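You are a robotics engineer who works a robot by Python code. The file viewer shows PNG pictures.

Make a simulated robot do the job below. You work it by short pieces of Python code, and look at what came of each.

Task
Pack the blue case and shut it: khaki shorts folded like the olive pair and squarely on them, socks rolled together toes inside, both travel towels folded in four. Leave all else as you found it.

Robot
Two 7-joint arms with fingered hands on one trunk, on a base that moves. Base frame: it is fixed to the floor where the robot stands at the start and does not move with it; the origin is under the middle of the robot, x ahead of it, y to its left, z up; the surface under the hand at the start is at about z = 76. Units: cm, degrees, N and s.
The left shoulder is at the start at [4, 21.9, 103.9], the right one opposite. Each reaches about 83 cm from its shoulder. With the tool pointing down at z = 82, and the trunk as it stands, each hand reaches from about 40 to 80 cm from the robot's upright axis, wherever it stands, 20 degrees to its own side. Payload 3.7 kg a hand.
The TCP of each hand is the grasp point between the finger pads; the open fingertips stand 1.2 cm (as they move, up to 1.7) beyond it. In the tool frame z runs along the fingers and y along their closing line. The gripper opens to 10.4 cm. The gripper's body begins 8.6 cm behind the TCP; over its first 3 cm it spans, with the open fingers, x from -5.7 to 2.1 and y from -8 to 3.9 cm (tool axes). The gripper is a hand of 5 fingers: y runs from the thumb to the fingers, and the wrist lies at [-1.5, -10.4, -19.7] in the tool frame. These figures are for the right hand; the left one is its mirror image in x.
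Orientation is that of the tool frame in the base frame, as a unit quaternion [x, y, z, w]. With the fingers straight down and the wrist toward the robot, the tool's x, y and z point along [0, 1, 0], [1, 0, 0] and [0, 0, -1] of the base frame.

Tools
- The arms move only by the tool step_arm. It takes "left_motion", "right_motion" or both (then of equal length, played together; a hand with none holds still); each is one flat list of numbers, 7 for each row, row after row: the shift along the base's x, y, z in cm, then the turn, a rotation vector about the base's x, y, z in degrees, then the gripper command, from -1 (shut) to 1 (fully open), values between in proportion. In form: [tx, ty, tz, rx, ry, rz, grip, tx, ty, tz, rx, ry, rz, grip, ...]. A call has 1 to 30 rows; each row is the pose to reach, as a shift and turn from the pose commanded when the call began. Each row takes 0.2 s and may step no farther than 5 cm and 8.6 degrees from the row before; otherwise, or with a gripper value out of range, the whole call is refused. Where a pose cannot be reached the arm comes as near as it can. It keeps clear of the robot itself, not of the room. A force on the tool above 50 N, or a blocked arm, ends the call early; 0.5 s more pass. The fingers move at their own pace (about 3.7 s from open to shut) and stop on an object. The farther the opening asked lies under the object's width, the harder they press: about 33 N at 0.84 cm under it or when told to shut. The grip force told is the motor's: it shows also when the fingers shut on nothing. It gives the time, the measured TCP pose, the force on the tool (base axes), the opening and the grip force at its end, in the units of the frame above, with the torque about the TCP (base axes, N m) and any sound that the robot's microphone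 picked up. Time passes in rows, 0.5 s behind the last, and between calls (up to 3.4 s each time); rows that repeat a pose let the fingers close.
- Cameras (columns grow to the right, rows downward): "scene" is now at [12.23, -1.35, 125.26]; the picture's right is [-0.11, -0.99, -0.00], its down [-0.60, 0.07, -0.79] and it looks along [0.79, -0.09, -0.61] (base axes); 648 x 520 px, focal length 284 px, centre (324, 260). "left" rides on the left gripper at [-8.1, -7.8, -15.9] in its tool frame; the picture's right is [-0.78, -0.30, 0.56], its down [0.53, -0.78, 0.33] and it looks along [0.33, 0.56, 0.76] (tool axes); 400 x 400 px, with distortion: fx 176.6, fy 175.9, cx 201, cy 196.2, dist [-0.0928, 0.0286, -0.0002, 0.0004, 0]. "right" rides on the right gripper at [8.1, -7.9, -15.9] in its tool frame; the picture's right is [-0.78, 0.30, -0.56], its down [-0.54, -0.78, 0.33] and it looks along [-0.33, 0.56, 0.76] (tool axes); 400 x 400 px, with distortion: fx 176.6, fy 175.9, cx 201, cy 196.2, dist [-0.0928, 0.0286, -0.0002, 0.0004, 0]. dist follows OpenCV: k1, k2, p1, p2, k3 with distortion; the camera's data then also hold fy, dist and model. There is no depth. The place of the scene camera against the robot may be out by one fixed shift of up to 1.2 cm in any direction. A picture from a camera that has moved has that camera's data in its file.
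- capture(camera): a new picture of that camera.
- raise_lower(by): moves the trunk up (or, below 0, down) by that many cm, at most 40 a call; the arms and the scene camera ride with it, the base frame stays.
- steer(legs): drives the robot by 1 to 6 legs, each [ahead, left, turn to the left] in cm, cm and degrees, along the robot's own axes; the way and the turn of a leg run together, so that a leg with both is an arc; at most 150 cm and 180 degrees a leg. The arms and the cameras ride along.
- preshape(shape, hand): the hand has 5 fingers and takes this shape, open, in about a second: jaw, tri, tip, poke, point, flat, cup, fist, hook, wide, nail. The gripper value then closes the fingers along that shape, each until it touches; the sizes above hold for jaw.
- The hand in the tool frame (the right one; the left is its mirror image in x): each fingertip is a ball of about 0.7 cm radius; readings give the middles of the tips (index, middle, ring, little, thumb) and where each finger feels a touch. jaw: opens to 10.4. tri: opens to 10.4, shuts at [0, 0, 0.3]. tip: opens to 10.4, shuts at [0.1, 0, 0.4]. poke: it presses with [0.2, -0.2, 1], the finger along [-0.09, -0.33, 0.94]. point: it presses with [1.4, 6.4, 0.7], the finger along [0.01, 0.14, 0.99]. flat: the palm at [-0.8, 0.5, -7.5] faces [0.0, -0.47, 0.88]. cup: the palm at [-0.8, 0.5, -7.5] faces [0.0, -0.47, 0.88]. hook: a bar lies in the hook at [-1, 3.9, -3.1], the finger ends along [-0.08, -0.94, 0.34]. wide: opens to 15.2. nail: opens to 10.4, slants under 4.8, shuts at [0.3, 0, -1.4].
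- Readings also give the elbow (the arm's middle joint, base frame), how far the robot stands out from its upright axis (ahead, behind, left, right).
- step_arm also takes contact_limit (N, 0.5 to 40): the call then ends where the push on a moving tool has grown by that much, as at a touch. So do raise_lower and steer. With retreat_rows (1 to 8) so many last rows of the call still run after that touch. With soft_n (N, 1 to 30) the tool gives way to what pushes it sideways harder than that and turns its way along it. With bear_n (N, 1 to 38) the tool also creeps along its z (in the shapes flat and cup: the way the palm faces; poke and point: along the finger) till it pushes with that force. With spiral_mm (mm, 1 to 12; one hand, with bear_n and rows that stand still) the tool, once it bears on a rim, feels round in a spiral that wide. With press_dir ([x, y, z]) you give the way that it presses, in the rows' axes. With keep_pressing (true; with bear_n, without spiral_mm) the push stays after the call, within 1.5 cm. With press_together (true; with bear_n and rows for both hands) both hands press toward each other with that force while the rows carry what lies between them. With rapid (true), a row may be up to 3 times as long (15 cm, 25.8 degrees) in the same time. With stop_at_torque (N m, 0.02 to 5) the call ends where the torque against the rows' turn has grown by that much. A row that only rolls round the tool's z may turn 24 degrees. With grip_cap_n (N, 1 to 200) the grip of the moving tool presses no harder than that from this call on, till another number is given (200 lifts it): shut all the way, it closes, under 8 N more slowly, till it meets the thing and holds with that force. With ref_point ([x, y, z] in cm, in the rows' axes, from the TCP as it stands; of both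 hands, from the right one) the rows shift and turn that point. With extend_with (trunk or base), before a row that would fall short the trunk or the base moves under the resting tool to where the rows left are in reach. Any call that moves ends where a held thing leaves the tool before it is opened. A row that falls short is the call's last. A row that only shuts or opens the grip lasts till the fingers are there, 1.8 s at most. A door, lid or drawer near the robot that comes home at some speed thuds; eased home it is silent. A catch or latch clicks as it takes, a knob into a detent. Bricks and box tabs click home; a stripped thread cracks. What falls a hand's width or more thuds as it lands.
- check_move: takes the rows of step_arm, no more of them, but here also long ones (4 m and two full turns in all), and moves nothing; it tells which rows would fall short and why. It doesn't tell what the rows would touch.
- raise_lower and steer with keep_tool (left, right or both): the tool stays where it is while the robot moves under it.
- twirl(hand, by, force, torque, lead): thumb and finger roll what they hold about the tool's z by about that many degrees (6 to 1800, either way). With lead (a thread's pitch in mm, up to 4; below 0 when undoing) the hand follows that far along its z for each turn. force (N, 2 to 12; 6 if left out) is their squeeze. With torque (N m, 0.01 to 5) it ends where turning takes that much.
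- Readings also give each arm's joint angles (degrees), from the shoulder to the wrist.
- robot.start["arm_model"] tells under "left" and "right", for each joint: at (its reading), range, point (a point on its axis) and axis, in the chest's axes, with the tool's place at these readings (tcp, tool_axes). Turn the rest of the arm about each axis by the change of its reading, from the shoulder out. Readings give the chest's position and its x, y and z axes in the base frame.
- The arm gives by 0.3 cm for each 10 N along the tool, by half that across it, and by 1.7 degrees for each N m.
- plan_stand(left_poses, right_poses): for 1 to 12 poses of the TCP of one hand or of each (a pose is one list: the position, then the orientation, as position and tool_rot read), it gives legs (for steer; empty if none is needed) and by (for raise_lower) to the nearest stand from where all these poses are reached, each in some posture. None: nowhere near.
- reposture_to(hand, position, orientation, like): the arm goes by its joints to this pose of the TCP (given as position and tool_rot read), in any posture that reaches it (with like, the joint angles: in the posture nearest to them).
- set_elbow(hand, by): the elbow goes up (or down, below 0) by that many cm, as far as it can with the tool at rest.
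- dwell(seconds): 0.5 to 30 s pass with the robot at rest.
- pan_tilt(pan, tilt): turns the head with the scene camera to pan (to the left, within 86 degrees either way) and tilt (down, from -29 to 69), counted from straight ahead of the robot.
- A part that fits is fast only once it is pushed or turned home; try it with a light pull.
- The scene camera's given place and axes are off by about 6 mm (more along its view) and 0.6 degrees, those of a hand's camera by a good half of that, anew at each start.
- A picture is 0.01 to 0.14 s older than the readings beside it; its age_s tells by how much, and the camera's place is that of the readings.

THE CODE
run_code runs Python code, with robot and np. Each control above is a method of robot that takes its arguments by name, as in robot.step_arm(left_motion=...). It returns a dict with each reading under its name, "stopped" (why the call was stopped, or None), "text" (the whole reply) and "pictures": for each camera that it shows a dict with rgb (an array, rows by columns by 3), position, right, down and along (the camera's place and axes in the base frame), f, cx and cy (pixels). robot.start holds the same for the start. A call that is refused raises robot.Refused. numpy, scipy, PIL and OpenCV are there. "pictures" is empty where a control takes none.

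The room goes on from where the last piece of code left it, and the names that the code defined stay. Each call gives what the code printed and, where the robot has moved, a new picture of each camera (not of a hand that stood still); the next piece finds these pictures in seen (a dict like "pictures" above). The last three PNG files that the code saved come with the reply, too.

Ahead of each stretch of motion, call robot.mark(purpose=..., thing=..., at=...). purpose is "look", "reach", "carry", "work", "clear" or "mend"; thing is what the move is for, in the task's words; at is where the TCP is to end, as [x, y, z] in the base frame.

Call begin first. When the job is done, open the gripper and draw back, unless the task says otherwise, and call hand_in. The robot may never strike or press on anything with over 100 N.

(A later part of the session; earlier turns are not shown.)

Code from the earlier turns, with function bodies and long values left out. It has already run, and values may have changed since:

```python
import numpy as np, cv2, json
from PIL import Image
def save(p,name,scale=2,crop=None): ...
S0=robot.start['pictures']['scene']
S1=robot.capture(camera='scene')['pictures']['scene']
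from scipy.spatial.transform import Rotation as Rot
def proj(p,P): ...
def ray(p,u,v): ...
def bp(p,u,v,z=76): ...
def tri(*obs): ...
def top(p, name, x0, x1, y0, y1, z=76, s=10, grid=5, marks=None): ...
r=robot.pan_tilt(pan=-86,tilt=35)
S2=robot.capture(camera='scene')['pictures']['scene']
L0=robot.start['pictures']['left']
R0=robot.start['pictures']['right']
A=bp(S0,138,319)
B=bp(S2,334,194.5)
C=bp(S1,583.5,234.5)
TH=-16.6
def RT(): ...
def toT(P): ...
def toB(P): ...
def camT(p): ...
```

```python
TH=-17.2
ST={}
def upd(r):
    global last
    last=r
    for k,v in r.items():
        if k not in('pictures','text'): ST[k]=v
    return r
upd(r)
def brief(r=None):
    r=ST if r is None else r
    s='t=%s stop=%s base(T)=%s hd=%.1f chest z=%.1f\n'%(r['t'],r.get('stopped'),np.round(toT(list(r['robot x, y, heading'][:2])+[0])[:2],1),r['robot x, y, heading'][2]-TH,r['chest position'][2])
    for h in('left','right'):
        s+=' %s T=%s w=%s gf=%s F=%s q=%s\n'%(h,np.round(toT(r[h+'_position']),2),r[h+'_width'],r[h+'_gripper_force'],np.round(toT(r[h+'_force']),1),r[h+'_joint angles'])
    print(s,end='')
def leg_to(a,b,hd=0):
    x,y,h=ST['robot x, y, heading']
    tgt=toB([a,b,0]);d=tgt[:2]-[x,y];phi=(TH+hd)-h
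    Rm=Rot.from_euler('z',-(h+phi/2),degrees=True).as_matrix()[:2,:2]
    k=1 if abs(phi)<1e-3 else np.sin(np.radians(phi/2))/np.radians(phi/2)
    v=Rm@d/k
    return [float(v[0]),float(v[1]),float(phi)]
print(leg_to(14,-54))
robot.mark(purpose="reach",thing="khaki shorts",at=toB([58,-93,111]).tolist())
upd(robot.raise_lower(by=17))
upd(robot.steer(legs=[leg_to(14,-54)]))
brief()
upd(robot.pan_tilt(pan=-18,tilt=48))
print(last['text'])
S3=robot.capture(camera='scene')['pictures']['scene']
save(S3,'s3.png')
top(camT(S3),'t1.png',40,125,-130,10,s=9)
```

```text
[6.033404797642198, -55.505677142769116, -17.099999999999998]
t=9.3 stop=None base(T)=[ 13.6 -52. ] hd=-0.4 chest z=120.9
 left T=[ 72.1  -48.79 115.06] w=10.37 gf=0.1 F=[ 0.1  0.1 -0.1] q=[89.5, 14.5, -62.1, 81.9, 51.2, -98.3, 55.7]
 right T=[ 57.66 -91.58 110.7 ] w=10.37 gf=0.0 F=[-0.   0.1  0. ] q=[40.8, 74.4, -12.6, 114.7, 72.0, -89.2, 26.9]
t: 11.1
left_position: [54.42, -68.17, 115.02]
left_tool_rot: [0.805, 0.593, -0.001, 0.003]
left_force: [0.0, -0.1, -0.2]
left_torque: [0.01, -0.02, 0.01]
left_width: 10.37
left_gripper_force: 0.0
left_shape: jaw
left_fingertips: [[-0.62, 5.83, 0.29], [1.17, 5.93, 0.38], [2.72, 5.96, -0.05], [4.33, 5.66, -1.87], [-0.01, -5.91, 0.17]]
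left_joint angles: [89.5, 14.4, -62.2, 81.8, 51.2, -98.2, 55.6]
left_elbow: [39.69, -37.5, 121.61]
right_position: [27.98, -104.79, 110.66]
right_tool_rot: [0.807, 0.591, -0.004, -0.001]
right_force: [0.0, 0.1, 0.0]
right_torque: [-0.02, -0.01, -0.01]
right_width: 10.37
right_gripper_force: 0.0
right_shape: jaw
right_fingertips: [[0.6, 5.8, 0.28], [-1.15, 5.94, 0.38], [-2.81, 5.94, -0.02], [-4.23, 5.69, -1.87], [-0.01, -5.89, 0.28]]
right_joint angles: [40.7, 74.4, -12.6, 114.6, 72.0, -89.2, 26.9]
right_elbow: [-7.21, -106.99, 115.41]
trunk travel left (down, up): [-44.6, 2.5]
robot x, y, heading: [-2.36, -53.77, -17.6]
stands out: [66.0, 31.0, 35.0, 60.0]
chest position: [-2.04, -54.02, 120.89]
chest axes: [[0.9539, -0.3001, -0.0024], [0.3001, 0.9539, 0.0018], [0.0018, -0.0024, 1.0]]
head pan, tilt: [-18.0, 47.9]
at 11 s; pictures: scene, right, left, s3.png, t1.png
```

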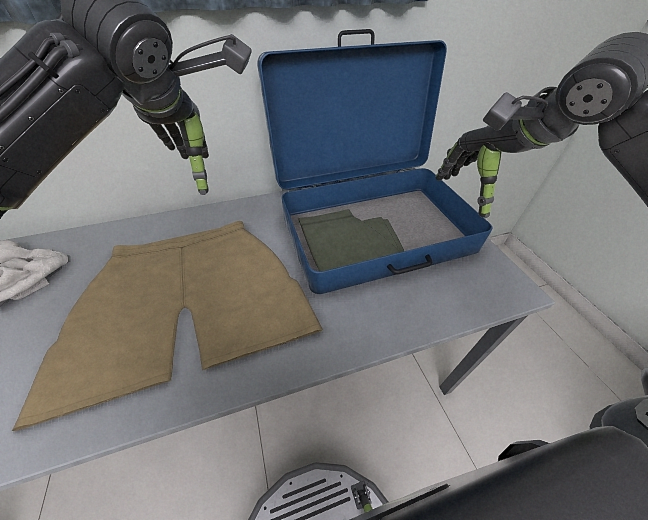

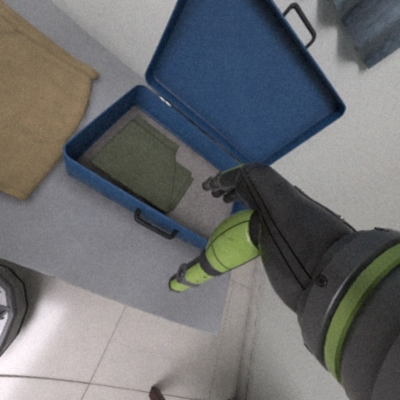

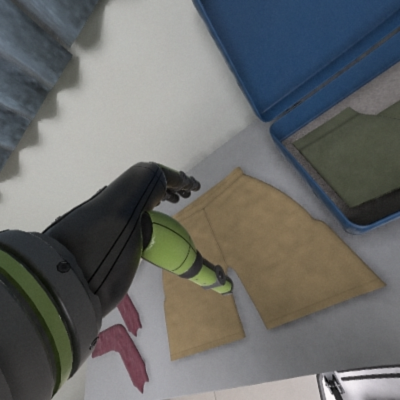

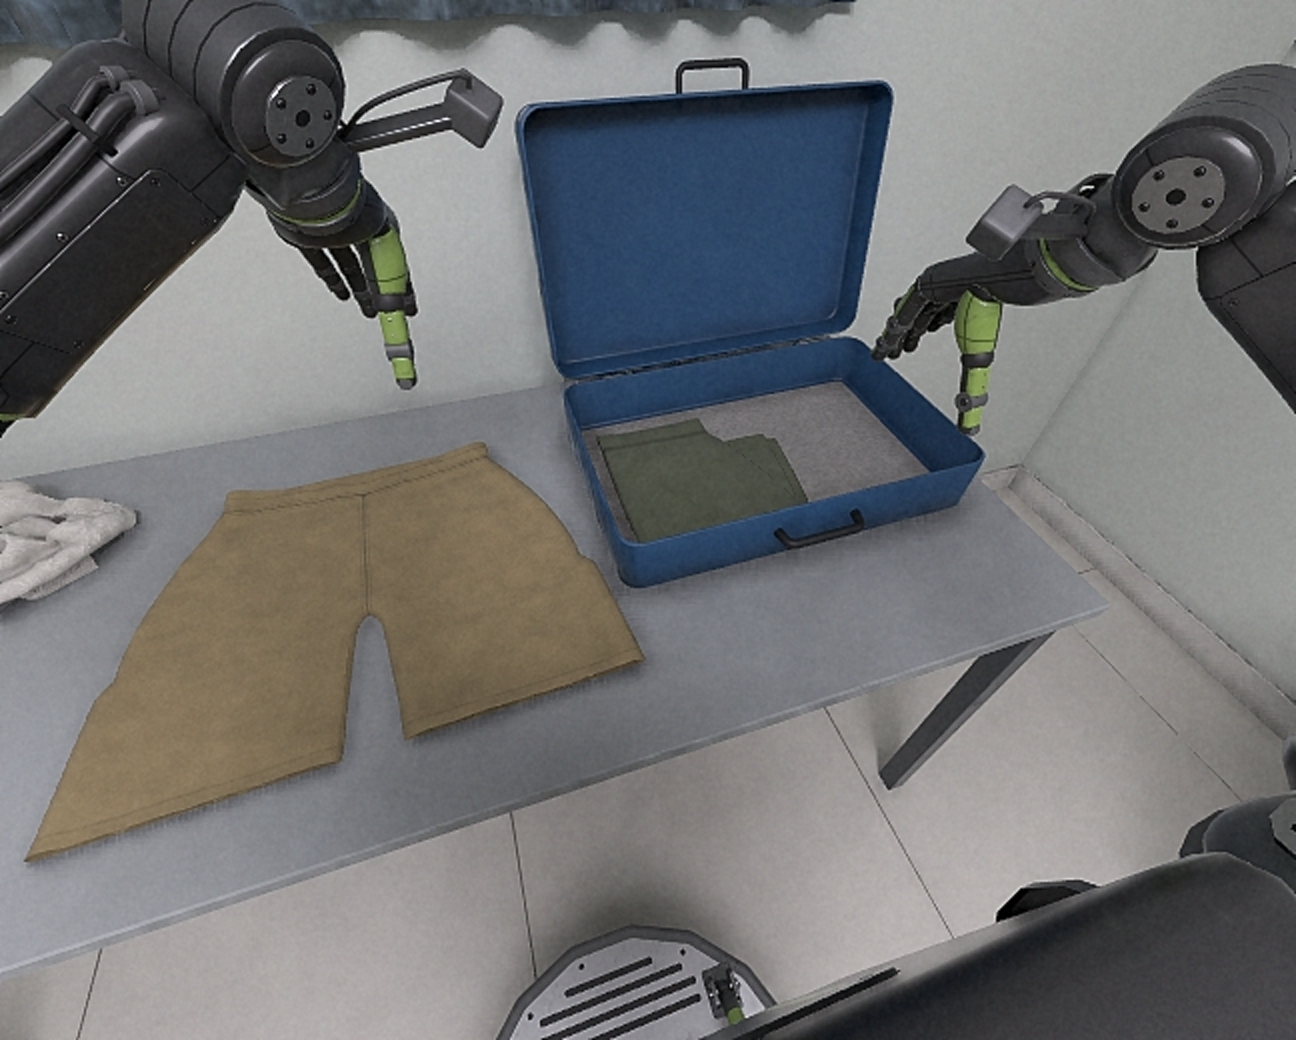

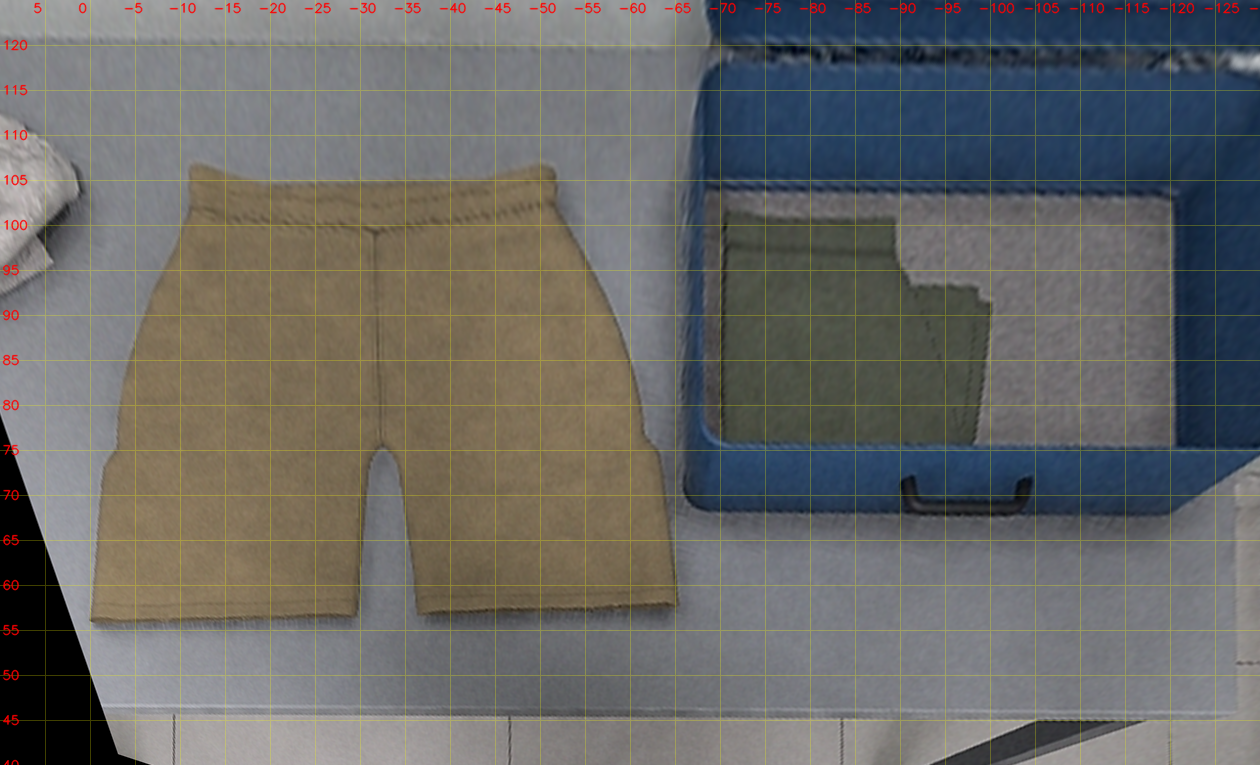

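```python
def cap(c,n=1):
    ps=[robot.capture(camera=c)['pictures'][c] for _ in range(n)]
    p=dict(ps[-1]);p['rgb']=np.mean([q['rgb'].astype(float) for q in ps],0).round().astype(np.uint8)
    return p
S3=cap('scene',6);R3=cap('right',6);L3=cap('left',6)
def enh(im,g=0.6,lo=None,hi=None):
    f=im.astype(float);lo=np.percentile(f,1) if lo is None else lo;hi=np.percentile(f,99) if hi is None else hi
    return (np.clip((f-lo)/(hi-lo),0,1)**g*255).astype(np.uint8)
save(enh(S3['rgb'][190:290,285:425],0.9),'a.png',9)
Image.fromarray(np.hstack([enh(top(camT(p),None,65,110,-108,-63,z=77.5,s=14,grid=0),0.9) for p in (R3,L3)])).save('b.png')
save(enh(R3['rgb'][100:230,70:210],0.9),'c.png',8)
print(ST['t'], robot.capture(camera='scene').get('t'))
```

```text
11.1 None
at 11 s; pictures: a.png, b.png, c.png
```

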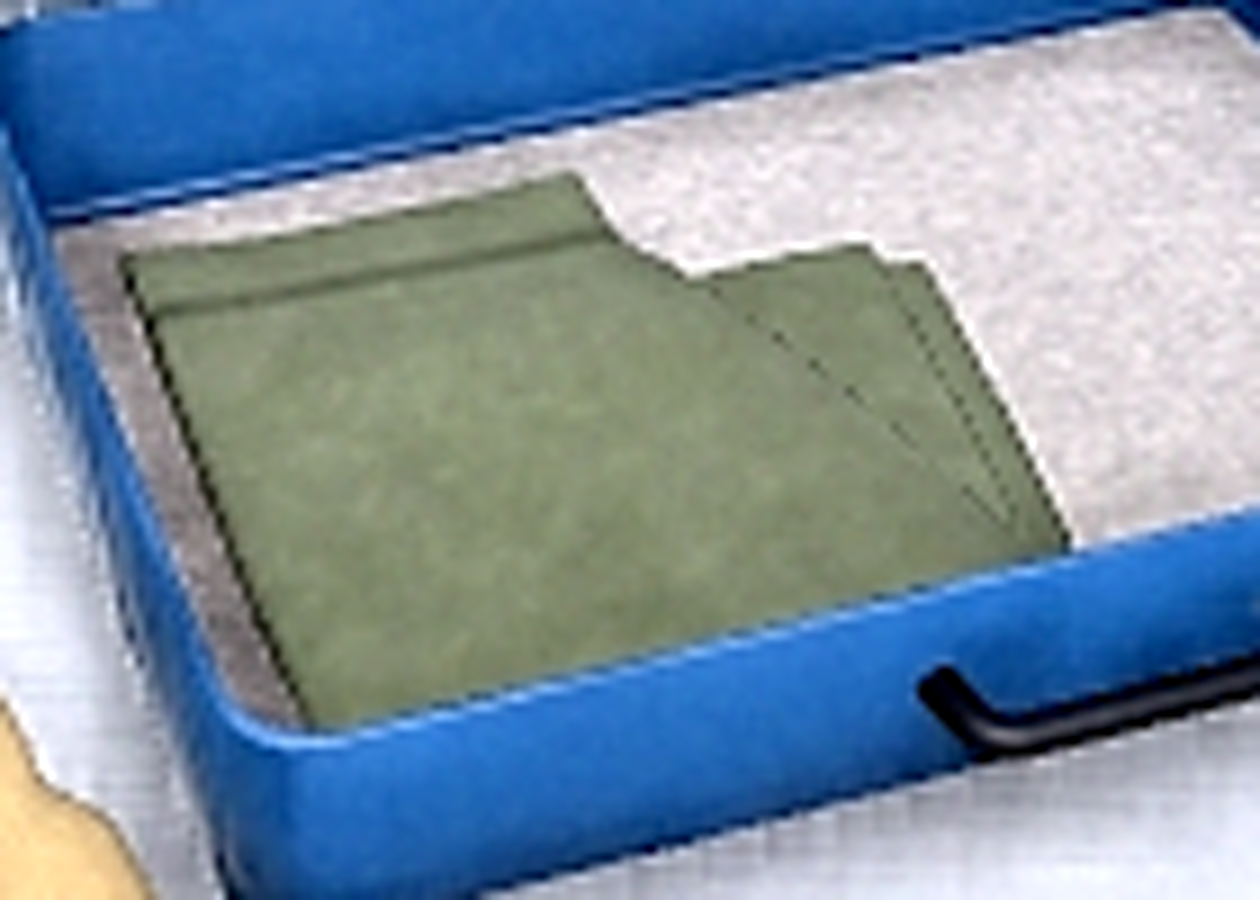

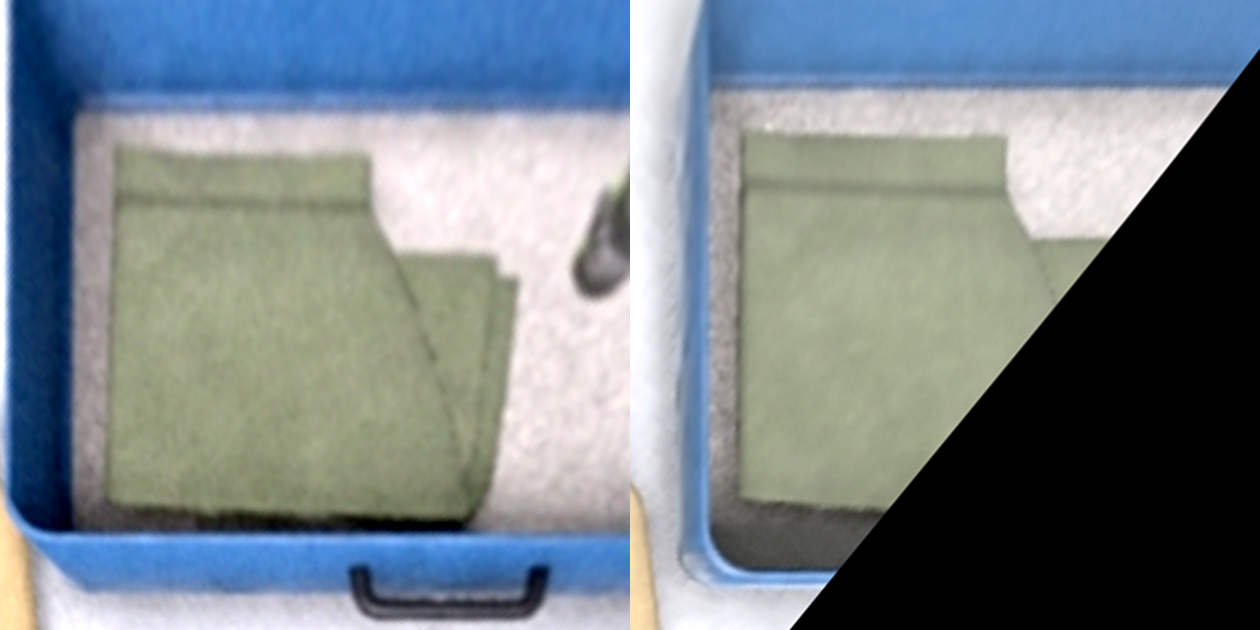

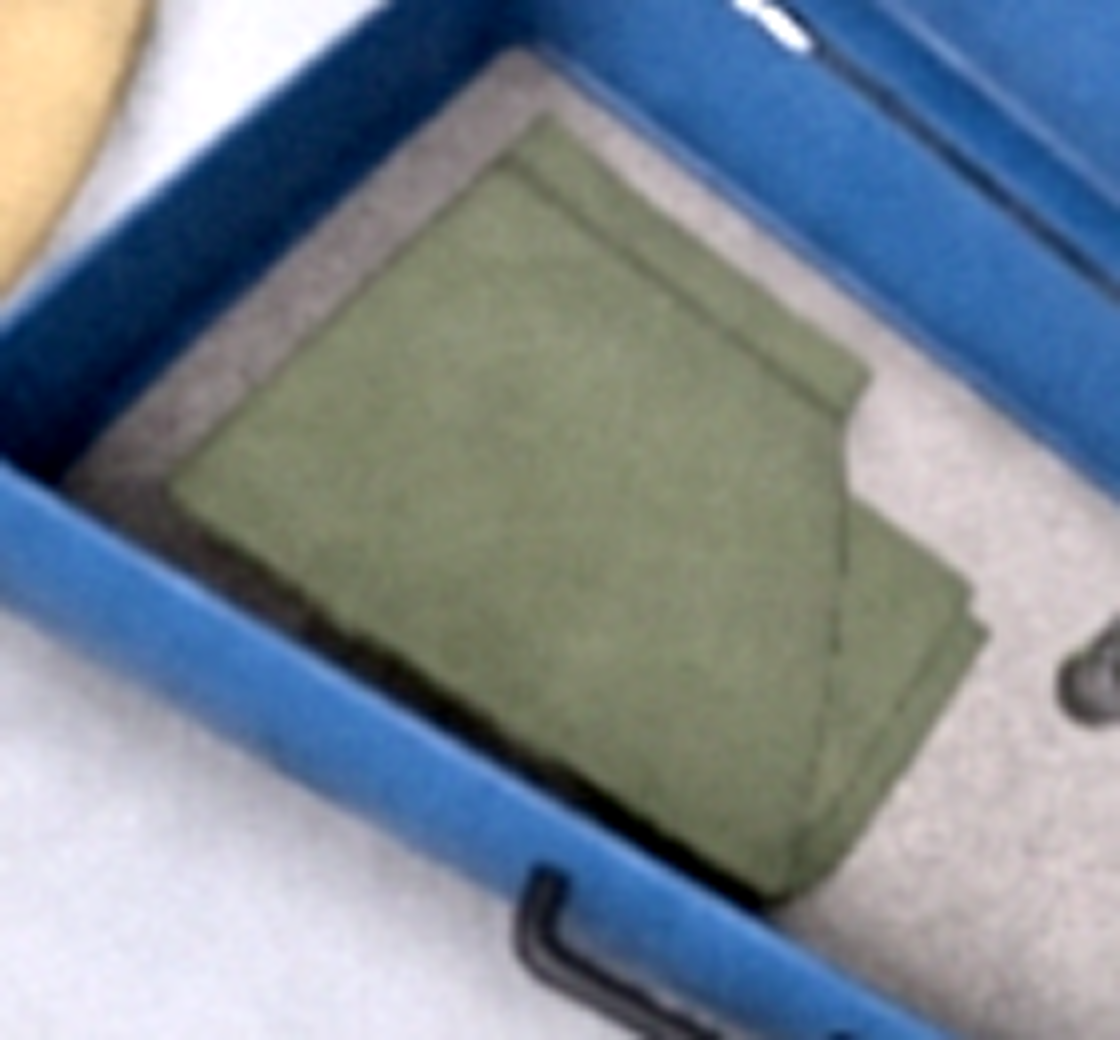

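```python
from scipy.optimize import least_squares
AM=robot.start['arm_model']
def rotm(ax,ang):
    x,y,z=ax;c=np.cos(ang);s=np.sin(ang);C=1-c
    return np.array([[c+x*x*C,x*y*C-z*s,x*z*C+y*s],[y*x*C+z*s,c+y*y*C,y*z*C-x*s],[z*x*C-y*s,z*y*C+x*s,c+z*z*C]])
MD={h:dict(at=np.array(m['at']),rg=np.array(m['range']),pt=np.array(m['point']),ax=np.array(m['axis'])/np.linalg.norm(m['axis'],axis=1)[:,None],tcp=np.array(m['tcp']),R=Rot.from_matrix(np.array(m['tool_axes']).T).as_matrix()) for h,m in AM.items()}
def fk(h,q,full=False):
    m=MD[h];R=np.eye(3);t=np.zeros(3);pts=[];axs=[]
    d=np.radians(np.asarray(q)-m['at'])
    for i in range(7):
        pts.append(R@m['pt'][i]+t);axs.append(R@m['ax'][i])
        Ri=rotm(m['ax'][i],d[i]);t=R@(m['pt'][i]-Ri@m['pt'][i])+t;R=R@Ri
    p=R@m['tcp']+t;Rt=R@m['R']
    return (p,Rt,np.array(pts),np.array(axs)) if full else (p,Rt)
def ik(h,p,R,q0,it=60,margin=3):
    m=MD[h];q=np.array(q0,float);lo=m['rg'][:,0]+margin;hi=m['rg'][:,1]-margin
    for k in range(it):
        pp,Rt,pts,axs=fk(h,q,True)
        e=np.r_[p-pp,20*Rot.from_matrix(R@Rt.T).as_rotvec()]
        if np.linalg.norm(e)<0.02:break
        J=np.vstack([np.cross(axs,pp-pts).T,20*axs.T])
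        free=np.ones(7,bool)
        for _ in range(3):
            Jf=J*free
            dq=Jf.T@np.linalg.solve(Jf@Jf.T+2.0*np.eye(6),e)
            bad=((q<=lo+1e-6)&(dq<0))|((q>=hi-1e-6)&(dq>0))
            if not (bad&free).any():break
            free&=~bad
        dq=np.degrees(dq);n=np.abs(dq).max()
        if n>15:dq*=15/n
        q=np.clip(q+dq,lo,hi)
    return q,np.linalg.norm(e[:3]),np.degrees(np.linalg.norm(e[3:])/20)
def chestT():
    return toT(ST['chest position']), RT().T@np.array(ST['chest axes']).T
for h in('left','right'):
    c,Rc=chestT();p,Rt=fk(h,ST[h+'_joint angles']);print(h,c+Rc@p,toT(ST[h+'_position']))
    m=MD[h];print(np.linalg.norm(m['pt'][3]-m['pt'][1]),np.linalg.norm(m['pt'][5]-m['pt'][3]),m['R'].T@(m['pt'][5]-m['tcp']))
    q=m['at'].copy();q[3]=2;_,_,pts,_=fk(h,q,True);print(np.linalg.norm(pts[5]-pts[1]))
    for e in (10,20,30,144):
        q[3]=e;_,_,pts,_=fk(h,q,True);print(e,np.linalg.norm(pts[5]-pts[1]))
save(enh(S3['rgb'][290:440,0:335],0.9),'a.png',4)
save(enh(L3['rgb'][160:370,150:400],0.9),'b.png',5)
```

```text
left [ 72.00470575 -48.87628045 115.19342027] [ 72.14466624 -49.02889386 115.02      ]
31.782649354640025 29.34486496816777 [  1.49857819 -10.44763816 -19.7289792 ]
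61.05683876090648
10 61.113168325020105
20 60.76566096452955
30 59.95644493505717
144 22.771687404114147
right [ 57.58910455 -91.6410296  110.81991723] [ 57.71593514 -91.82970833 110.66      ]
31.78550927702748 29.350683126632674 [ -1.49561712 -10.44550995 -19.72491701]
61.0656428162367
10 61.12178190294847
20 60.77397584988044
30 59.964395920480534
144 22.77198367538464
at 11 s; pictures: a.png, b.png
```

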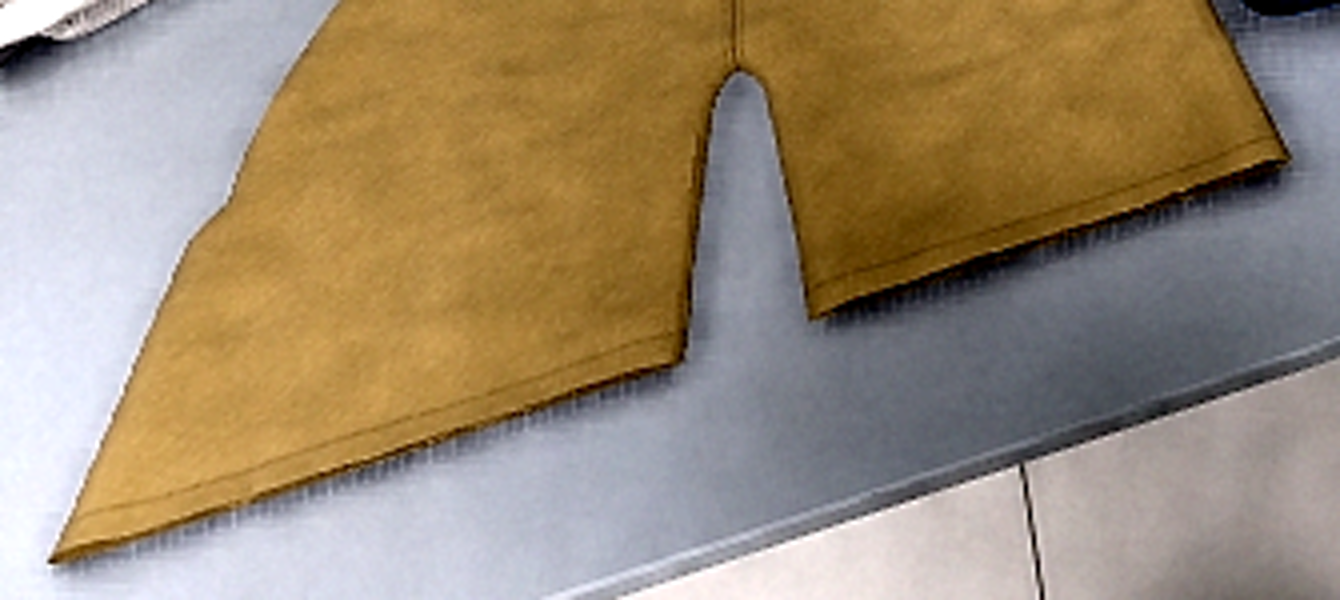

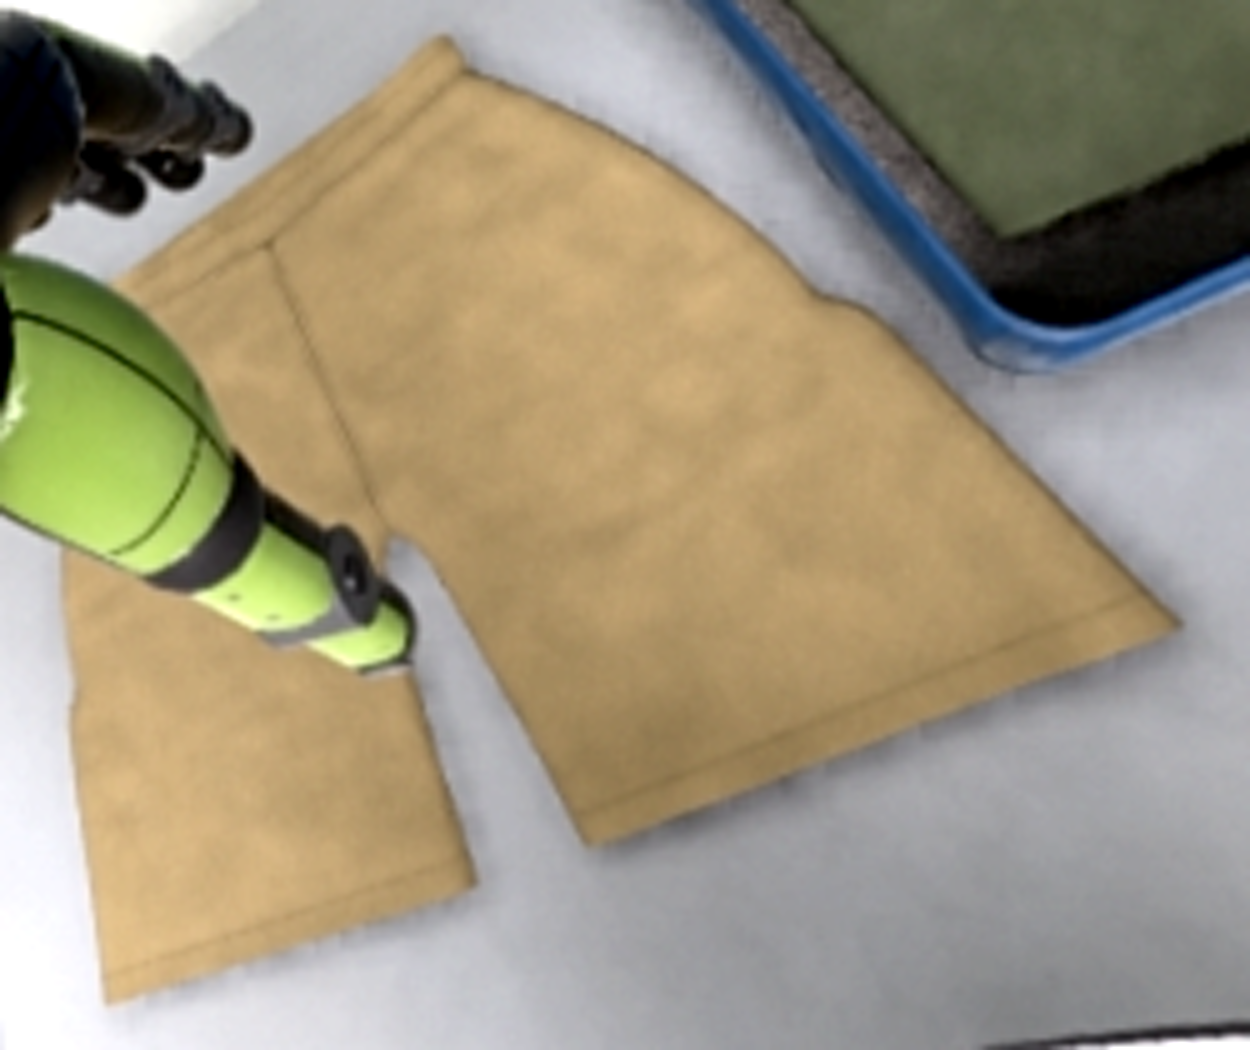

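```python
S3T,R3T,L3T=camT(S3),camT(R3),camT(L3)
def show(p,name,crop,scale,g=0.9,grid=10):
    x0,y0,x1,y1=crop
    im=enh(p['rgb'][y0:y1,x0:x1],g) if g else p['rgb'][y0:y1,x0:x1]
    im=cv2.resize(im,None,fx=scale,fy=scale,interpolation=cv2.INTER_CUBIC)
    if grid:
        for x in range((x0//grid+1)*grid,x1,grid):
            c=int((x-x0+.5)*scale);cv2.line(im,(c,0),(c,8),(255,0,0),1);cv2.putText(im,str(x),(c-12,20),cv2.FONT_HERSHEY_SIMPLEX,.4,(255,0,0),1,cv2.LINE_AA)
        for y in range((y0//grid+1)*grid,y1,grid):
            c=int((y-y0+.5)*scale);cv2.line(im,(0,c),(8,c),(255,0,0),1);cv2.putText(im,str(y),(10,c+4),cv2.FONT_HERSHEY_SIMPLEX,.4,(255,0,0),1,cv2.LINE_AA)
    if name:Image.fromarray(im).save(name)
    return im
# hem corners, crotch, fly top
obs={'hemLo':[(S3T,12.0,430.3),(L3T,171,360)],'hemLi':[(S3T,170.5,380),(L3T,244.5,336.5)],'hemRi':[(S3T,202.5,369.5),(L3T,267.5,329)],'hemRo':[(S3T,322,329.5),(L3T,386,284.5),(R3T,21,198.5)],
 'crotch':[(S3T,184.3,307),(L3T,228.5,267.3)],'fly':[(S3T,181.5,247.5),(L3T,204,208)],
 'oliveFL':[(S3T,298,218),(R3T,138,114),(L3T,292,143.5)],'oliveFR':[(S3T,348.8,208.7),(R3T,178.5,146)],'oliveNL':[(R3T,90.5,160.5),(L3T,350,207)]}
for k,o in obs.items():
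    X,e=tri(*o);print(k,X.round(1),e,[bp(p,u,v,76.5)[:2].round(1).tolist() for p,u,v in o])
top(S3T,'a.png',50,112,-70,5,z=76.7,s=16)
top(L3T,'b.png',50,112,-70,5,z=76.7,s=16)
```

```text
hemLo [55.4 -1.3 76.4] [[4.5, 0.3], [-2.1, 0.3]] [[55.7, -0.5], [55.4, -2.3]]
hemLi [ 56.3 -30.1  76.1] [[1.8, -0.0], [-1.3, 0.2]] [[56.2, -29.9], [56.3, -30.7]]
hemRi [ 56.4 -37.1  76.2] [[2.3, -0.2], [-1.8, 0.4]] [[56.4, -36.7], [56.5, -37.7]]
hemRo [ 57.6 -65.6  76.8] [[1.1, -1.5], [-2.8, 0.7], [-0.2, 1.2]] [[57.4, -65.3], [57.5, -66.2], [57.9, -65.4]]
crotch [ 75.  -33.1  76.3] [[1.6, 0.1], [-1.1, 0.2]] [[75.0, -32.8], [74.9, -33.6]]
fly [ 99.7 -31.9  75.2] [[1.2, 0.3], [-0.9, 0.2]] [[98.4, -32.0], [98.7, -32.8]]
oliveFL [101.2 -71.   76.1] [[1.1, 0.0], [0.3, -0.6], [-0.8, 0.9]] [[100.8, -70.5], [100.5, -71.2], [101.1, -71.3]]
oliveFR [100.4 -89.5  76.1] [[0.2, 0.3], [0.1, -0.4]] [[100.1, -89.3], [99.8, -89.5]]
oliveNL [ 74.4 -70.8  77.5] [[0.4, -0.2], [0.1, 0.5]] [[74.8, -70.5], [74.7, -71.2]]
at 11 s; pictures: a.png, b.png
```

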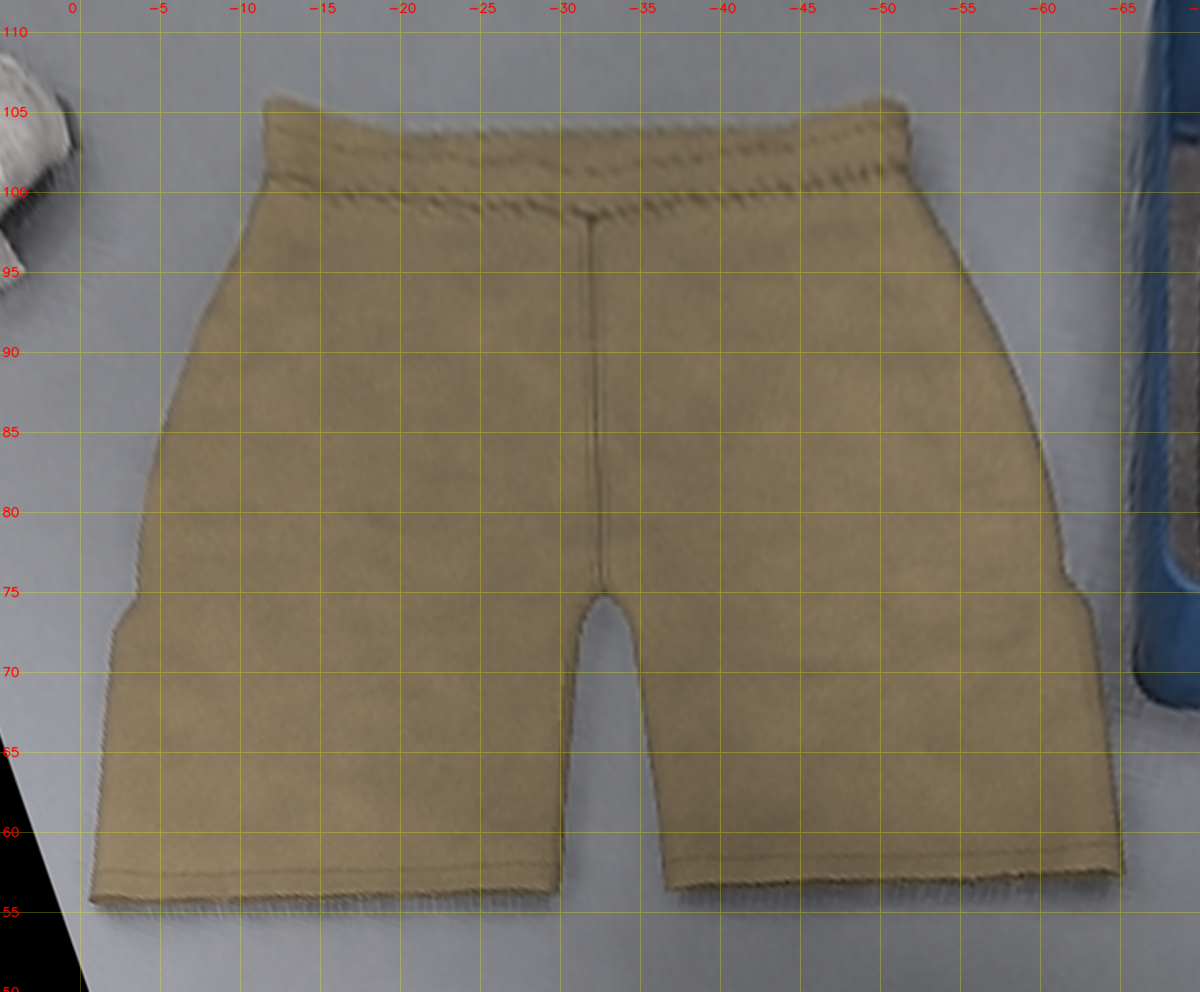

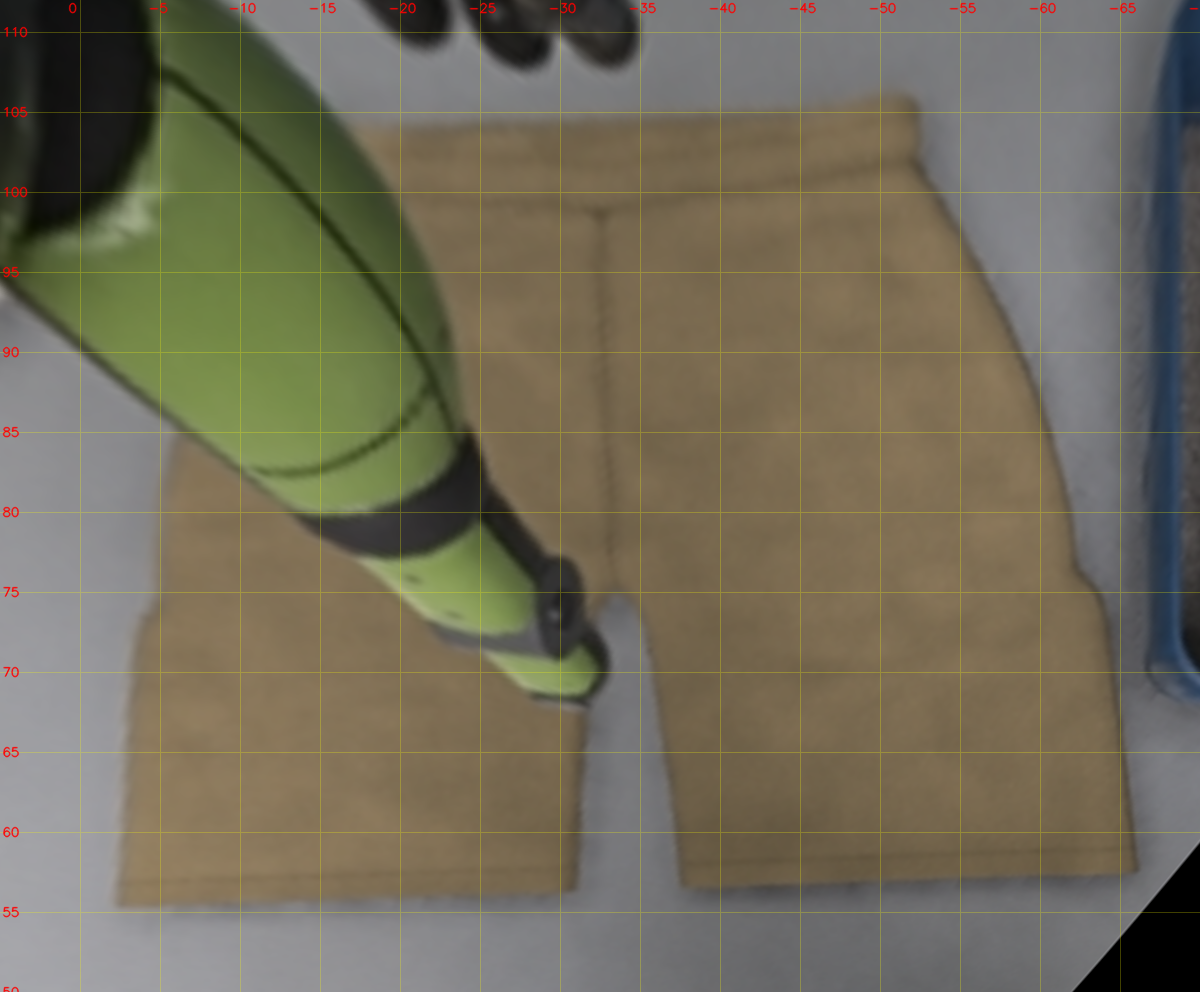

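```python
def rv(v): return Rot.from_rotvec(np.asarray(v,float),degrees=True).as_matrix()
def ori(psi,*tilts):
    # tool y along psi (T frame), z down; then world tilts (rotation vectors, deg)
    y=np.array([np.cos(np.radians(psi)),np.sin(np.radians(psi)),0]);z=np.array([0,0,-1.]);R=np.stack([np.cross(y,z),y,z],1)
    for t in tilts:R=rv(t)@R
    return R
def lean(deg,toward):
    # rotation vector which leans the wrist by deg toward the horizontal direction 'toward' (deg)
    d=np.array([np.cos(np.radians(toward)),np.sin(np.radians(toward)),0]);return np.cross([0,0,1.],d)*deg
def segd(a,b,c,d):
    t=np.linspace(0,1,9)[:,None];P=a+(b-a)*t;Q=c+(d-c)*t
    return np.linalg.norm(P[:,None]-Q[None],axis=2).min()
def caps(h,q):
    p,R,pts,_=fk(h,q,True);sx=-1 if h=='left' else 1
    cam=p+R@np.array([8.1*sx,-7.9,-15.9]);palm=p+R@np.array([-1.7*sx,-1,-8])
    return [(pts[1],pts[3],6),(pts[3],pts[5],5.5),(pts[5],palm,5),(palm,p,3),(pts[5],cam,3)]
def clear2(ql,qr):
    A=caps('left',ql);B=caps('right',qr)
    return min(segd(a[0],a[1],b[0],b[1])-a[2]-b[2] for a in A for b in B)
def clearbody(h,q):
    A=caps(h,q)[1:]
    return min(min(segd(a[0],a[1],np.array([0,0,-60.]),np.array([0,0,-3.]))-a[2]-15,segd(a[0],a[1],np.array([2,0,15.]),np.array([4,0,22.]))-a[2]-11) for a in A)
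def inchest(stand,p,R):
    a,b,hd,z=stand;Rc=rv([0,0,hd]);return Rc.T@(np.asarray(p,float)-[a+.4,b,z]),Rc.T@R
def simpath(h,stands,poses,q0):
    qs=[];q=np.array(q0,float);err=0
    for s,(p,R) in zip(stands,poses):
        pc,Rc=inchest(s,p,R);q,e,er=ik(h,pc,Rc,q);qs.append(q);err=max(err,e+er/3)
    return np.array(qs),err
qL0=np.array([45,55,-20,105,60,-85,30.]);qR0=np.array([60,45,-20,80,60,-85,30.])
def foldposes(rotL,rotR,beta,pL=-90,pR=90):
    Ls=[(np.array([60,-4.5,77.]),ori(pL)),(np.array([60.3,-20,97.]),ori(pL,lean(rotL*.4,-90))),(np.array([60.7,-45,97.]),ori(pL,lean(rotL*.4,-90))),(np.array([61.3,-63,79.]),ori(pL,lean(rotL,-90)))]
    Rs=[(np.array([100,-14.5,77.]),ori(pR,lean(beta,180))),(np.array([100.3,-22,88.]),ori(pR,lean(beta,180),lean(rotR*.4,-90))),(np.array([100.7,-43,88.]),ori(pR,lean(beta,180),lean(rotR*.4,-90))),(np.array([101,-50,79.]),ori(pR,lean(beta,180),lean(rotR,-90)))]
    return Ls,Rs
import itertools,time
t0=time.time();res=[]
Ls,Rs=foldposes(30,30,10)
for a,hd,z,b in itertools.product([24],[0,15,30,45],[104,112],[-15,-25,-35,-45,-55,-65,-75]):
    out=[]
    for i in (0,1,2,3):
        s=(a,b,hd,z)
        ql,el=simpath('left',[s],[Ls[i]],qL0);qr,er=simpath('right',[s],[Rs[i]],qR0)
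        c=min(clear2(ql[0],qr[0]),clearbody('left',ql[0]),clearbody('right',qr[0]))
        out.append('%4.1f %4.1f c%3.0f%s'%(el,er,c,'*' if el<.3 and er<.3 and c>2 else ' '))
    print(hd,z,b,' | '.join(out))
print(time.time()-t0)
```

```text
0 104 -15  0.0 10.3 c 15  |  0.0  8.9 c  4  |  5.5 11.5 c -3  | 35.2 17.2 c  3 
0 104 -25  0.0 12.6 c 16  |  0.0  9.8 c  9  |  0.0 10.0 c -5  | 21.8 13.8 c -2 
0 104 -35  0.0 18.0 c 15  |  0.0 11.9 c 14  |  0.0  9.3 c -0  |  9.9 11.7 c -4 
0 104 -45  0.0 29.3 c 14  |  0.0 17.0 c 15  |  0.0 10.0 c  5  |  0.0 10.9 c -8 
0 104 -55  0.0 41.8 c 14  |  0.0 28.7 c 15  |  0.0 12.0 c 10  |  0.0 11.6 c -4 
0 104 -65  0.0 37.8 c 13  |  0.0 41.8 c 14  |  0.0 16.4 c 14  |  0.0 13.9 c -1 
0 104 -75  6.7 46.9 c 12  |  0.0 36.8 c 14  |  0.0 27.6 c 15  |  0.0 17.6 c  6 
0 112 -15  0.0 11.8 c 15  |  0.0  9.4 c  4  |  5.4 12.3 c -5  | 34.8 18.9 c  7 
0 112 -25  0.0 14.1 c 15  |  0.0 10.3 c  9  |  0.0 10.4 c -4  | 22.6 15.7 c  3 
0 112 -35  0.0 19.4 c 14  |  0.0 12.5 c 13  |  0.0  9.7 c  0  | 11.2 13.6 c -3 
0 112 -45  0.0 30.0 c 13  |  0.0 17.6 c 15  |  0.0 10.6 c  5  |  0.0 12.7 c -7 
0 112 -55  0.0 30.7 c 12  |  0.0 29.2 c 14  |  0.0 12.6 c 10  |  0.0 13.5 c -3 
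0 112 -65  0.0 38.8 c 12  |  0.0 29.0 c 13  |  0.0 17.1 c 13  |  0.0 16.1 c -1 
0 112 -75  7.9 47.6 c 11  |  0.0 36.9 c 13  |  0.0 28.2 c 14  |  0.0 19.7 c  4 
15 104 -15  0.0  4.6 c 15  |  0.0  3.6 c  3  | 13.4  7.5 c -3  | 48.1 13.2 c  8 
15 104 -25  0.0  6.6 c 21  |  0.0  4.2 c  9  |  3.9  5.1 c -4  | 35.8  9.2 c  5 
15 104 -35  0.0 10.5 c 18  |  0.0  6.0 c 16  |  0.0  4.1 c -1  | 22.6  6.6 c  2 
15 104 -45  0.0 16.0 c 15  |  0.0  9.7 c 16  |  0.0  4.5 c  4  | 10.1  5.4 c -0 
15 104 -55  0.0 22.8 c 13  |  0.0 15.1 c 15  |  0.0  6.1 c 12  |  0.0  5.7 c -3 
15 104 -65  4.5 29.0 c 13  |  0.0 21.8 c 14  |  0.0  9.6 c 14  |  0.0  7.8 c  1 
15 104 -75  9.8 37.4 c 13  |  0.0 28.1 c 14  |  0.0 14.8 c 13  |  0.0 11.5 c  4 
15 112 -15  0.0  6.1 c 15  |  0.0  3.7 c  5  | 16.8  7.8 c  0  | 45.7 14.8 c 10 
15 112 -25  0.0  8.5 c 19  |  0.0  4.6 c  9  |  4.3  5.2 c -2  | 32.5 11.1 c  9 
15 112 -35  0.0 12.2 c 17  |  0.0  6.8 c 14  |  0.0  4.1 c  1  | 20.4  8.6 c  5 
15 112 -45  0.0 18.0 c 13  |  0.0 10.3 c 15  |  0.0  4.9 c  5  | 10.1  7.5 c  1 
15 112 -55  0.0 23.9 c 12  |  0.0 15.7 c 14  |  0.0  6.9 c  9  |  0.0  7.8 c -3 
15 112 -65  3.0 30.6 c 12  |  0.0 21.8 c 13  |  0.0 10.2 c 13  |  0.0  9.8 c  2 
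15 112 -75 10.8 38.7 c 12  |  0.0 28.8 c 13  |  0.0 15.5 c 12  |  0.0 13.8 c  4 
30 104 -15  0.0  0.0 c 15* |  0.0  0.0 c  5* | 21.5  4.0 c -0  | 54.3 10.6 c  8 
30 104 -25  0.0  1.1 c 21  |  0.0  0.0 c 11* | 11.8  0.9 c -1  | 45.7  6.4 c  8 
30 104 -35  0.0  4.6 c 23  |  0.0  0.6 c 13  |  2.8  0.0 c  1  | 34.7  3.1 c  6 
30 104 -45  0.0  9.8 c 20  |  0.0  3.9 c 19  |  0.0  0.0 c  6* | 21.6  1.1 c  5 
30 104 -55  0.0 16.3 c 17  |  0.0  8.9 c 18  |  0.0  0.7 c  9  |  9.2  0.8 c  3 
30 104 -65  6.4 23.9 c 15  |  0.0 15.3 c 17  |  0.0  3.8 c 15  |  0.0  6.5 c  1 
30 104 -75 13.3 31.1 c 15  |  0.9 23.0 c 15  |  0.0  8.7 c 16  |  0.0  5.4 c  5 
30 112 -15  0.0  0.7 c 15  |  0.0  0.0 c  4* | 30.3  4.4 c  6  | 42.1 12.6 c -6 
30 112 -25  0.0  2.9 c 20  |  0.0  0.0 c 10* | 14.7  1.3 c  1  | 45.3  8.3 c  6 
30 112 -35  0.0  6.2 c 22  |  0.0  1.4 c 14  |  3.1  0.0 c  1  | 33.7  5.3 c  8 
30 112 -45  0.0 11.5 c 19  |  0.0  4.6 c 17  |  0.0  0.0 c  5* | 19.8  3.5 c  6 
30 112 -55  0.7 18.2 c 16  |  0.0  9.3 c 17  |  0.0  2.5 c 10  |  8.2  3.3 c  3 
30 112 -65  7.6 28.8 c 14  |  0.0 16.1 c 16  |  0.0  4.6 c 13  |  0.0  4.4 c  2 
30 112 -75 14.8 32.3 c 14  |  0.0 23.1 c 16  |  0.0  9.1 c 15  |  0.0  7.5 c  6 
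45 104 -15  0.0  0.0 c 14* |  6.5  0.0 c  7  | 26.9  2.3 c -6  | 49.0  9.6 c-14 
45 104 -25  0.0  0.0 c 17* |  0.0  0.0 c 11* | 18.4  0.0 c  0  | 38.9  5.7 c-14 
45 104 -35  0.0  0.0 c 19* |  0.0  0.0 c 16* | 11.0  0.0 c  5  | 39.3  0.7 c  6 
45 104 -45  0.0  3.8 c 20  |  0.0  0.0 c 19* |  2.9  0.0 c  8  | 29.2  0.0 c  6 
45 104 -55  5.1 10.0 c 20  |  0.0  3.0 c 20  |  0.0  0.0 c 12* | 20.1  0.0 c  9 
45 104 -65 11.6 17.0 c 22  |  0.6  9.0 c 18  |  0.0  0.0 c 16* |  8.8  0.0 c  8 
45 104 -75 18.4 24.9 c 19  |  6.6 15.8 c 19  |  0.0  2.8 c 18  |  0.0  0.0 c  5*
45 112 -15  0.0  0.0 c 12* |  7.4  0.0 c  8  | 36.8  2.7 c  4  | 46.7 14.7 c-11 
45 112 -25  0.0  0.0 c 15* |  0.0  0.0 c 11* | 24.6  0.0 c  5  | 38.5  9.6 c-18 
45 112 -35  0.0  0.8 c 18  |  0.0  0.0 c 16* | 13.4  0.0 c  7  | 34.3  5.2 c -7 
45 112 -45  0.5  5.4 c 17  |  0.0  0.0 c 19* |  3.2  0.0 c  8  | 25.7  0.3 c  1 
45 112 -55  6.0 11.8 c 20  |  0.0  3.4 c 20  |  0.0  0.0 c 12* | 19.6  0.0 c  6 
45 112 -65 12.7 19.2 c 19  |  0.0  9.7 c 17  |  0.0  0.0 c 15* |  8.4  0.0 c  7 
45 112 -75 19.4 26.5 c 19  |  5.4 17.2 c 18  |  0.0  3.3 c 18  |  0.0  2.3 c  4 
3.6395936012268066
at 11 s; pictures: none, as the robot has not moved
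```

```python
def score(stand,PL,PR,ql0=qL0,qr0=qR0):
    ql,el=simpath('left',[stand],[PL],ql0);qr,er=simpath('right',[stand],[PR],qr0)
    c=min(clear2(ql[0],qr[0]),clearbody('left',ql[0]),clearbody('right',qr[0]))
    return el,er,c,ql[0],qr[0]
def table(PL,PR,a,hds,bs,z=104):
    for hd in hds:
        out=[]
        for b in bs:
            el,er,c,ql,qr=score((a,b,hd,z),PL,PR)
            ok=el<.3 and er<.3
            out.append(('b%d e%3d/%3d c%2d'%(b,ql[3],qr[3],c)) if ok else 'b%d --%4.1f/%4.1f'%(b,el,er))
        print('hd',hd,' | '.join(out))
print('start opt1')
table((np.array([62.5,-4.5,77]),ori(-90)),(np.array([96,-13,77]),ori(66,lean(10,156))),25,[0,10,20,30],[-10,-18,-26,-34,-42])
print('end opt1')
table((np.array([63.5,-63,79.5]),ori(-90,lean(25,-90))),(np.array([97,-53,79.5]),ori(85,lean(15,180),lean(30,-90))),25,[10,20,30,40],[-52,-60,-68,-76,-84])
print('start opt2')
table((np.array([96,-13,77]),ori(-100,lean(15,170))),(np.array([62.5,-4.5,77]),ori(90)),25,[0,-10,-20,-30,-40],[20,12,4,-4,-12])
print('end opt2')
table((np.array([97,-53,79.5]),ori(-70,lean(15,180),lean(20,-90))),(np.array([63.5,-63,79.5]),ori(90,lean(30,-90))),25,[0,-10,-20,-30],[-25,-33,-41,-49,-57])
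```

```text
start opt1
hd 0 b-10 -- 0.0/ 0.8 | b-18 -- 0.0/ 3.0 | b-26 -- 0.0/ 6.2 | b-34 -- 0.0/16.3 | b-42 -- 0.0/15.1
hd 10 b-10 e106/ 43 c13 | b-18 e107/ 30 c15 | b-26 -- 0.0/ 8.0 | b-34 -- 0.0/ 5.5 | b-42 -- 0.0/12.4
hd 20 b-10 e 96/ 61 c13 | b-18 e 97/ 53 c15 | b-26 e 94/ 38 c15 | b-34 -- 0.0/ 1.4 | b-42 -- 0.0/ 6.4
hd 30 b-10 e 86/ 73 c13 | b-18 e 87/ 68 c15 | b-26 e 83/ 58 c15 | b-34 e 75/ 40 c15 | b-42 -- 0.0/ 2.0
end opt1
hd 10 b-52 e 73/ 16 c-1 | b-60 -- 0.0/ 0.5 | b-68 -- 0.0/ 7.3 | b-76 -- 0.0/ 5.3 | b-84 -- 0.0/ 9.5
hd 20 b-52 -- 3.7/ 0.0 | b-60 e 78/ 44 c 3 | b-68 e 88/ 33 c 5 | b-76 -- 0.0/ 1.4 | b-84 -- 0.0/ 5.4
hd 30 b-52 --11.1/ 0.0 | b-60 -- 1.3/ 0.0 | b-68 e 78/ 54 c 7 | b-76 e 84/ 41 c 9 | b-84 -- 0.0/ 0.7
hd 40 b-52 --18.8/ 0.0 | b-60 -- 9.0/ 0.0 | b-68 -- 0.7/ 0.0 | b-76 e 73/ 59 c10 | b-84 e 74/ 43 c11
start opt2
hd 0 b20 --19.6/ 0.0 | b12 --18.0/ 0.0 | b4 --10.5/ 0.0 | b-4 -- 7.4/ 0.0 | b-12 -- 5.3/ 0.0
hd -10 b20 --16.2/ 0.0 | b12 --10.5/ 0.0 | b4 -- 6.3/ 0.0 | b-4 -- 3.4/ 0.0 | b-12 -- 1.5/ 0.0
hd -20 b20 --11.2/ 0.0 | b12 -- 6.4/ 0.0 | b4 -- 3.8/ 0.0 | b-4 e 20/ 94 c 8 | b-12 e 38/ 87 c 5
hd -30 b20 -- 7.0/ 0.0 | b12 -- 2.2/ 0.0 | b4 e 32/ 87 c11 | b-4 e 49/ 84 c 9 | b-12 e 57/ 77 c 6
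hd -40 b20 -- 2.9/ 0.0 | b12 e 33/ 75 c13 | b4 e 54/ 77 c12 | b-4 e 64/ 75 c10 | b-12 -- 0.0/ 3.3
end opt2
hd 0 b-25 --17.6/ 0.0 | b-33 --11.6/ 0.0 | b-41 -- 8.7/ 0.0 | b-49 -- 4.0/ 0.0 | b-57 -- 1.3/ 0.0
hd -10 b-25 --15.3/ 0.0 | b-33 -- 7.7/ 0.0 | b-41 -- 3.4/ 0.0 | b-49 e 17/ 98 c16 | b-57 e 41/101 c16
hd -20 b-25 -- 8.5/ 0.0 | b-33 -- 3.3/ 0.0 | b-41 e 26/ 80 c16 | b-49 e 49/ 88 c16 | b-57 e 60/ 91 c16
hd -30 b-25 -- 4.2/ 0.0 | b-33 e 23/ 53 c16 | b-41 e 52/ 67 c16 | b-49 e 66/ 76 c16 | b-57 e 74/ 81 c14
at 11 s; pictures: none, as the robot has not moved
```

```python
robot.mark(purpose="reach",thing="khaki shorts",at=toB([57.7,-91.8,96.7]).tolist())
upd(robot.raise_lower(by=-14))
upd(robot.pan_tilt(pan=10,tilt=62))
brief();print(ST['stands out'],ST['chest position'])
S4=cap('scene',2);print(toT(S4['position']))
save(S4,'a.png',2)
```

```text
t=14.8 stop=None base(T)=[ 13.6 -52.1] hd=-0.4 chest z=106.8
 left T=[ 72.17 -48.96 100.99] w=10.37 gf=0.1 F=[-0.3  0.1 -0.1] q=[89.3, 14.3, -62.0, 81.5, 51.0, -98.2, 55.4]
 right T=[ 57.7  -91.77  96.59] w=10.37 gf=0.1 F=[-0.1 -0.   0.2] q=[40.9, 74.2, -12.8, 114.4, 71.9, -89.4, 26.8]
[66.0, 40.0, 35.0, 60.0] [-2.15, -53.95, 106.84]
[ 23.09806377 -50.97960818 124.47      ]
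at 15 s; pictures: scene, right, left, a.png
```

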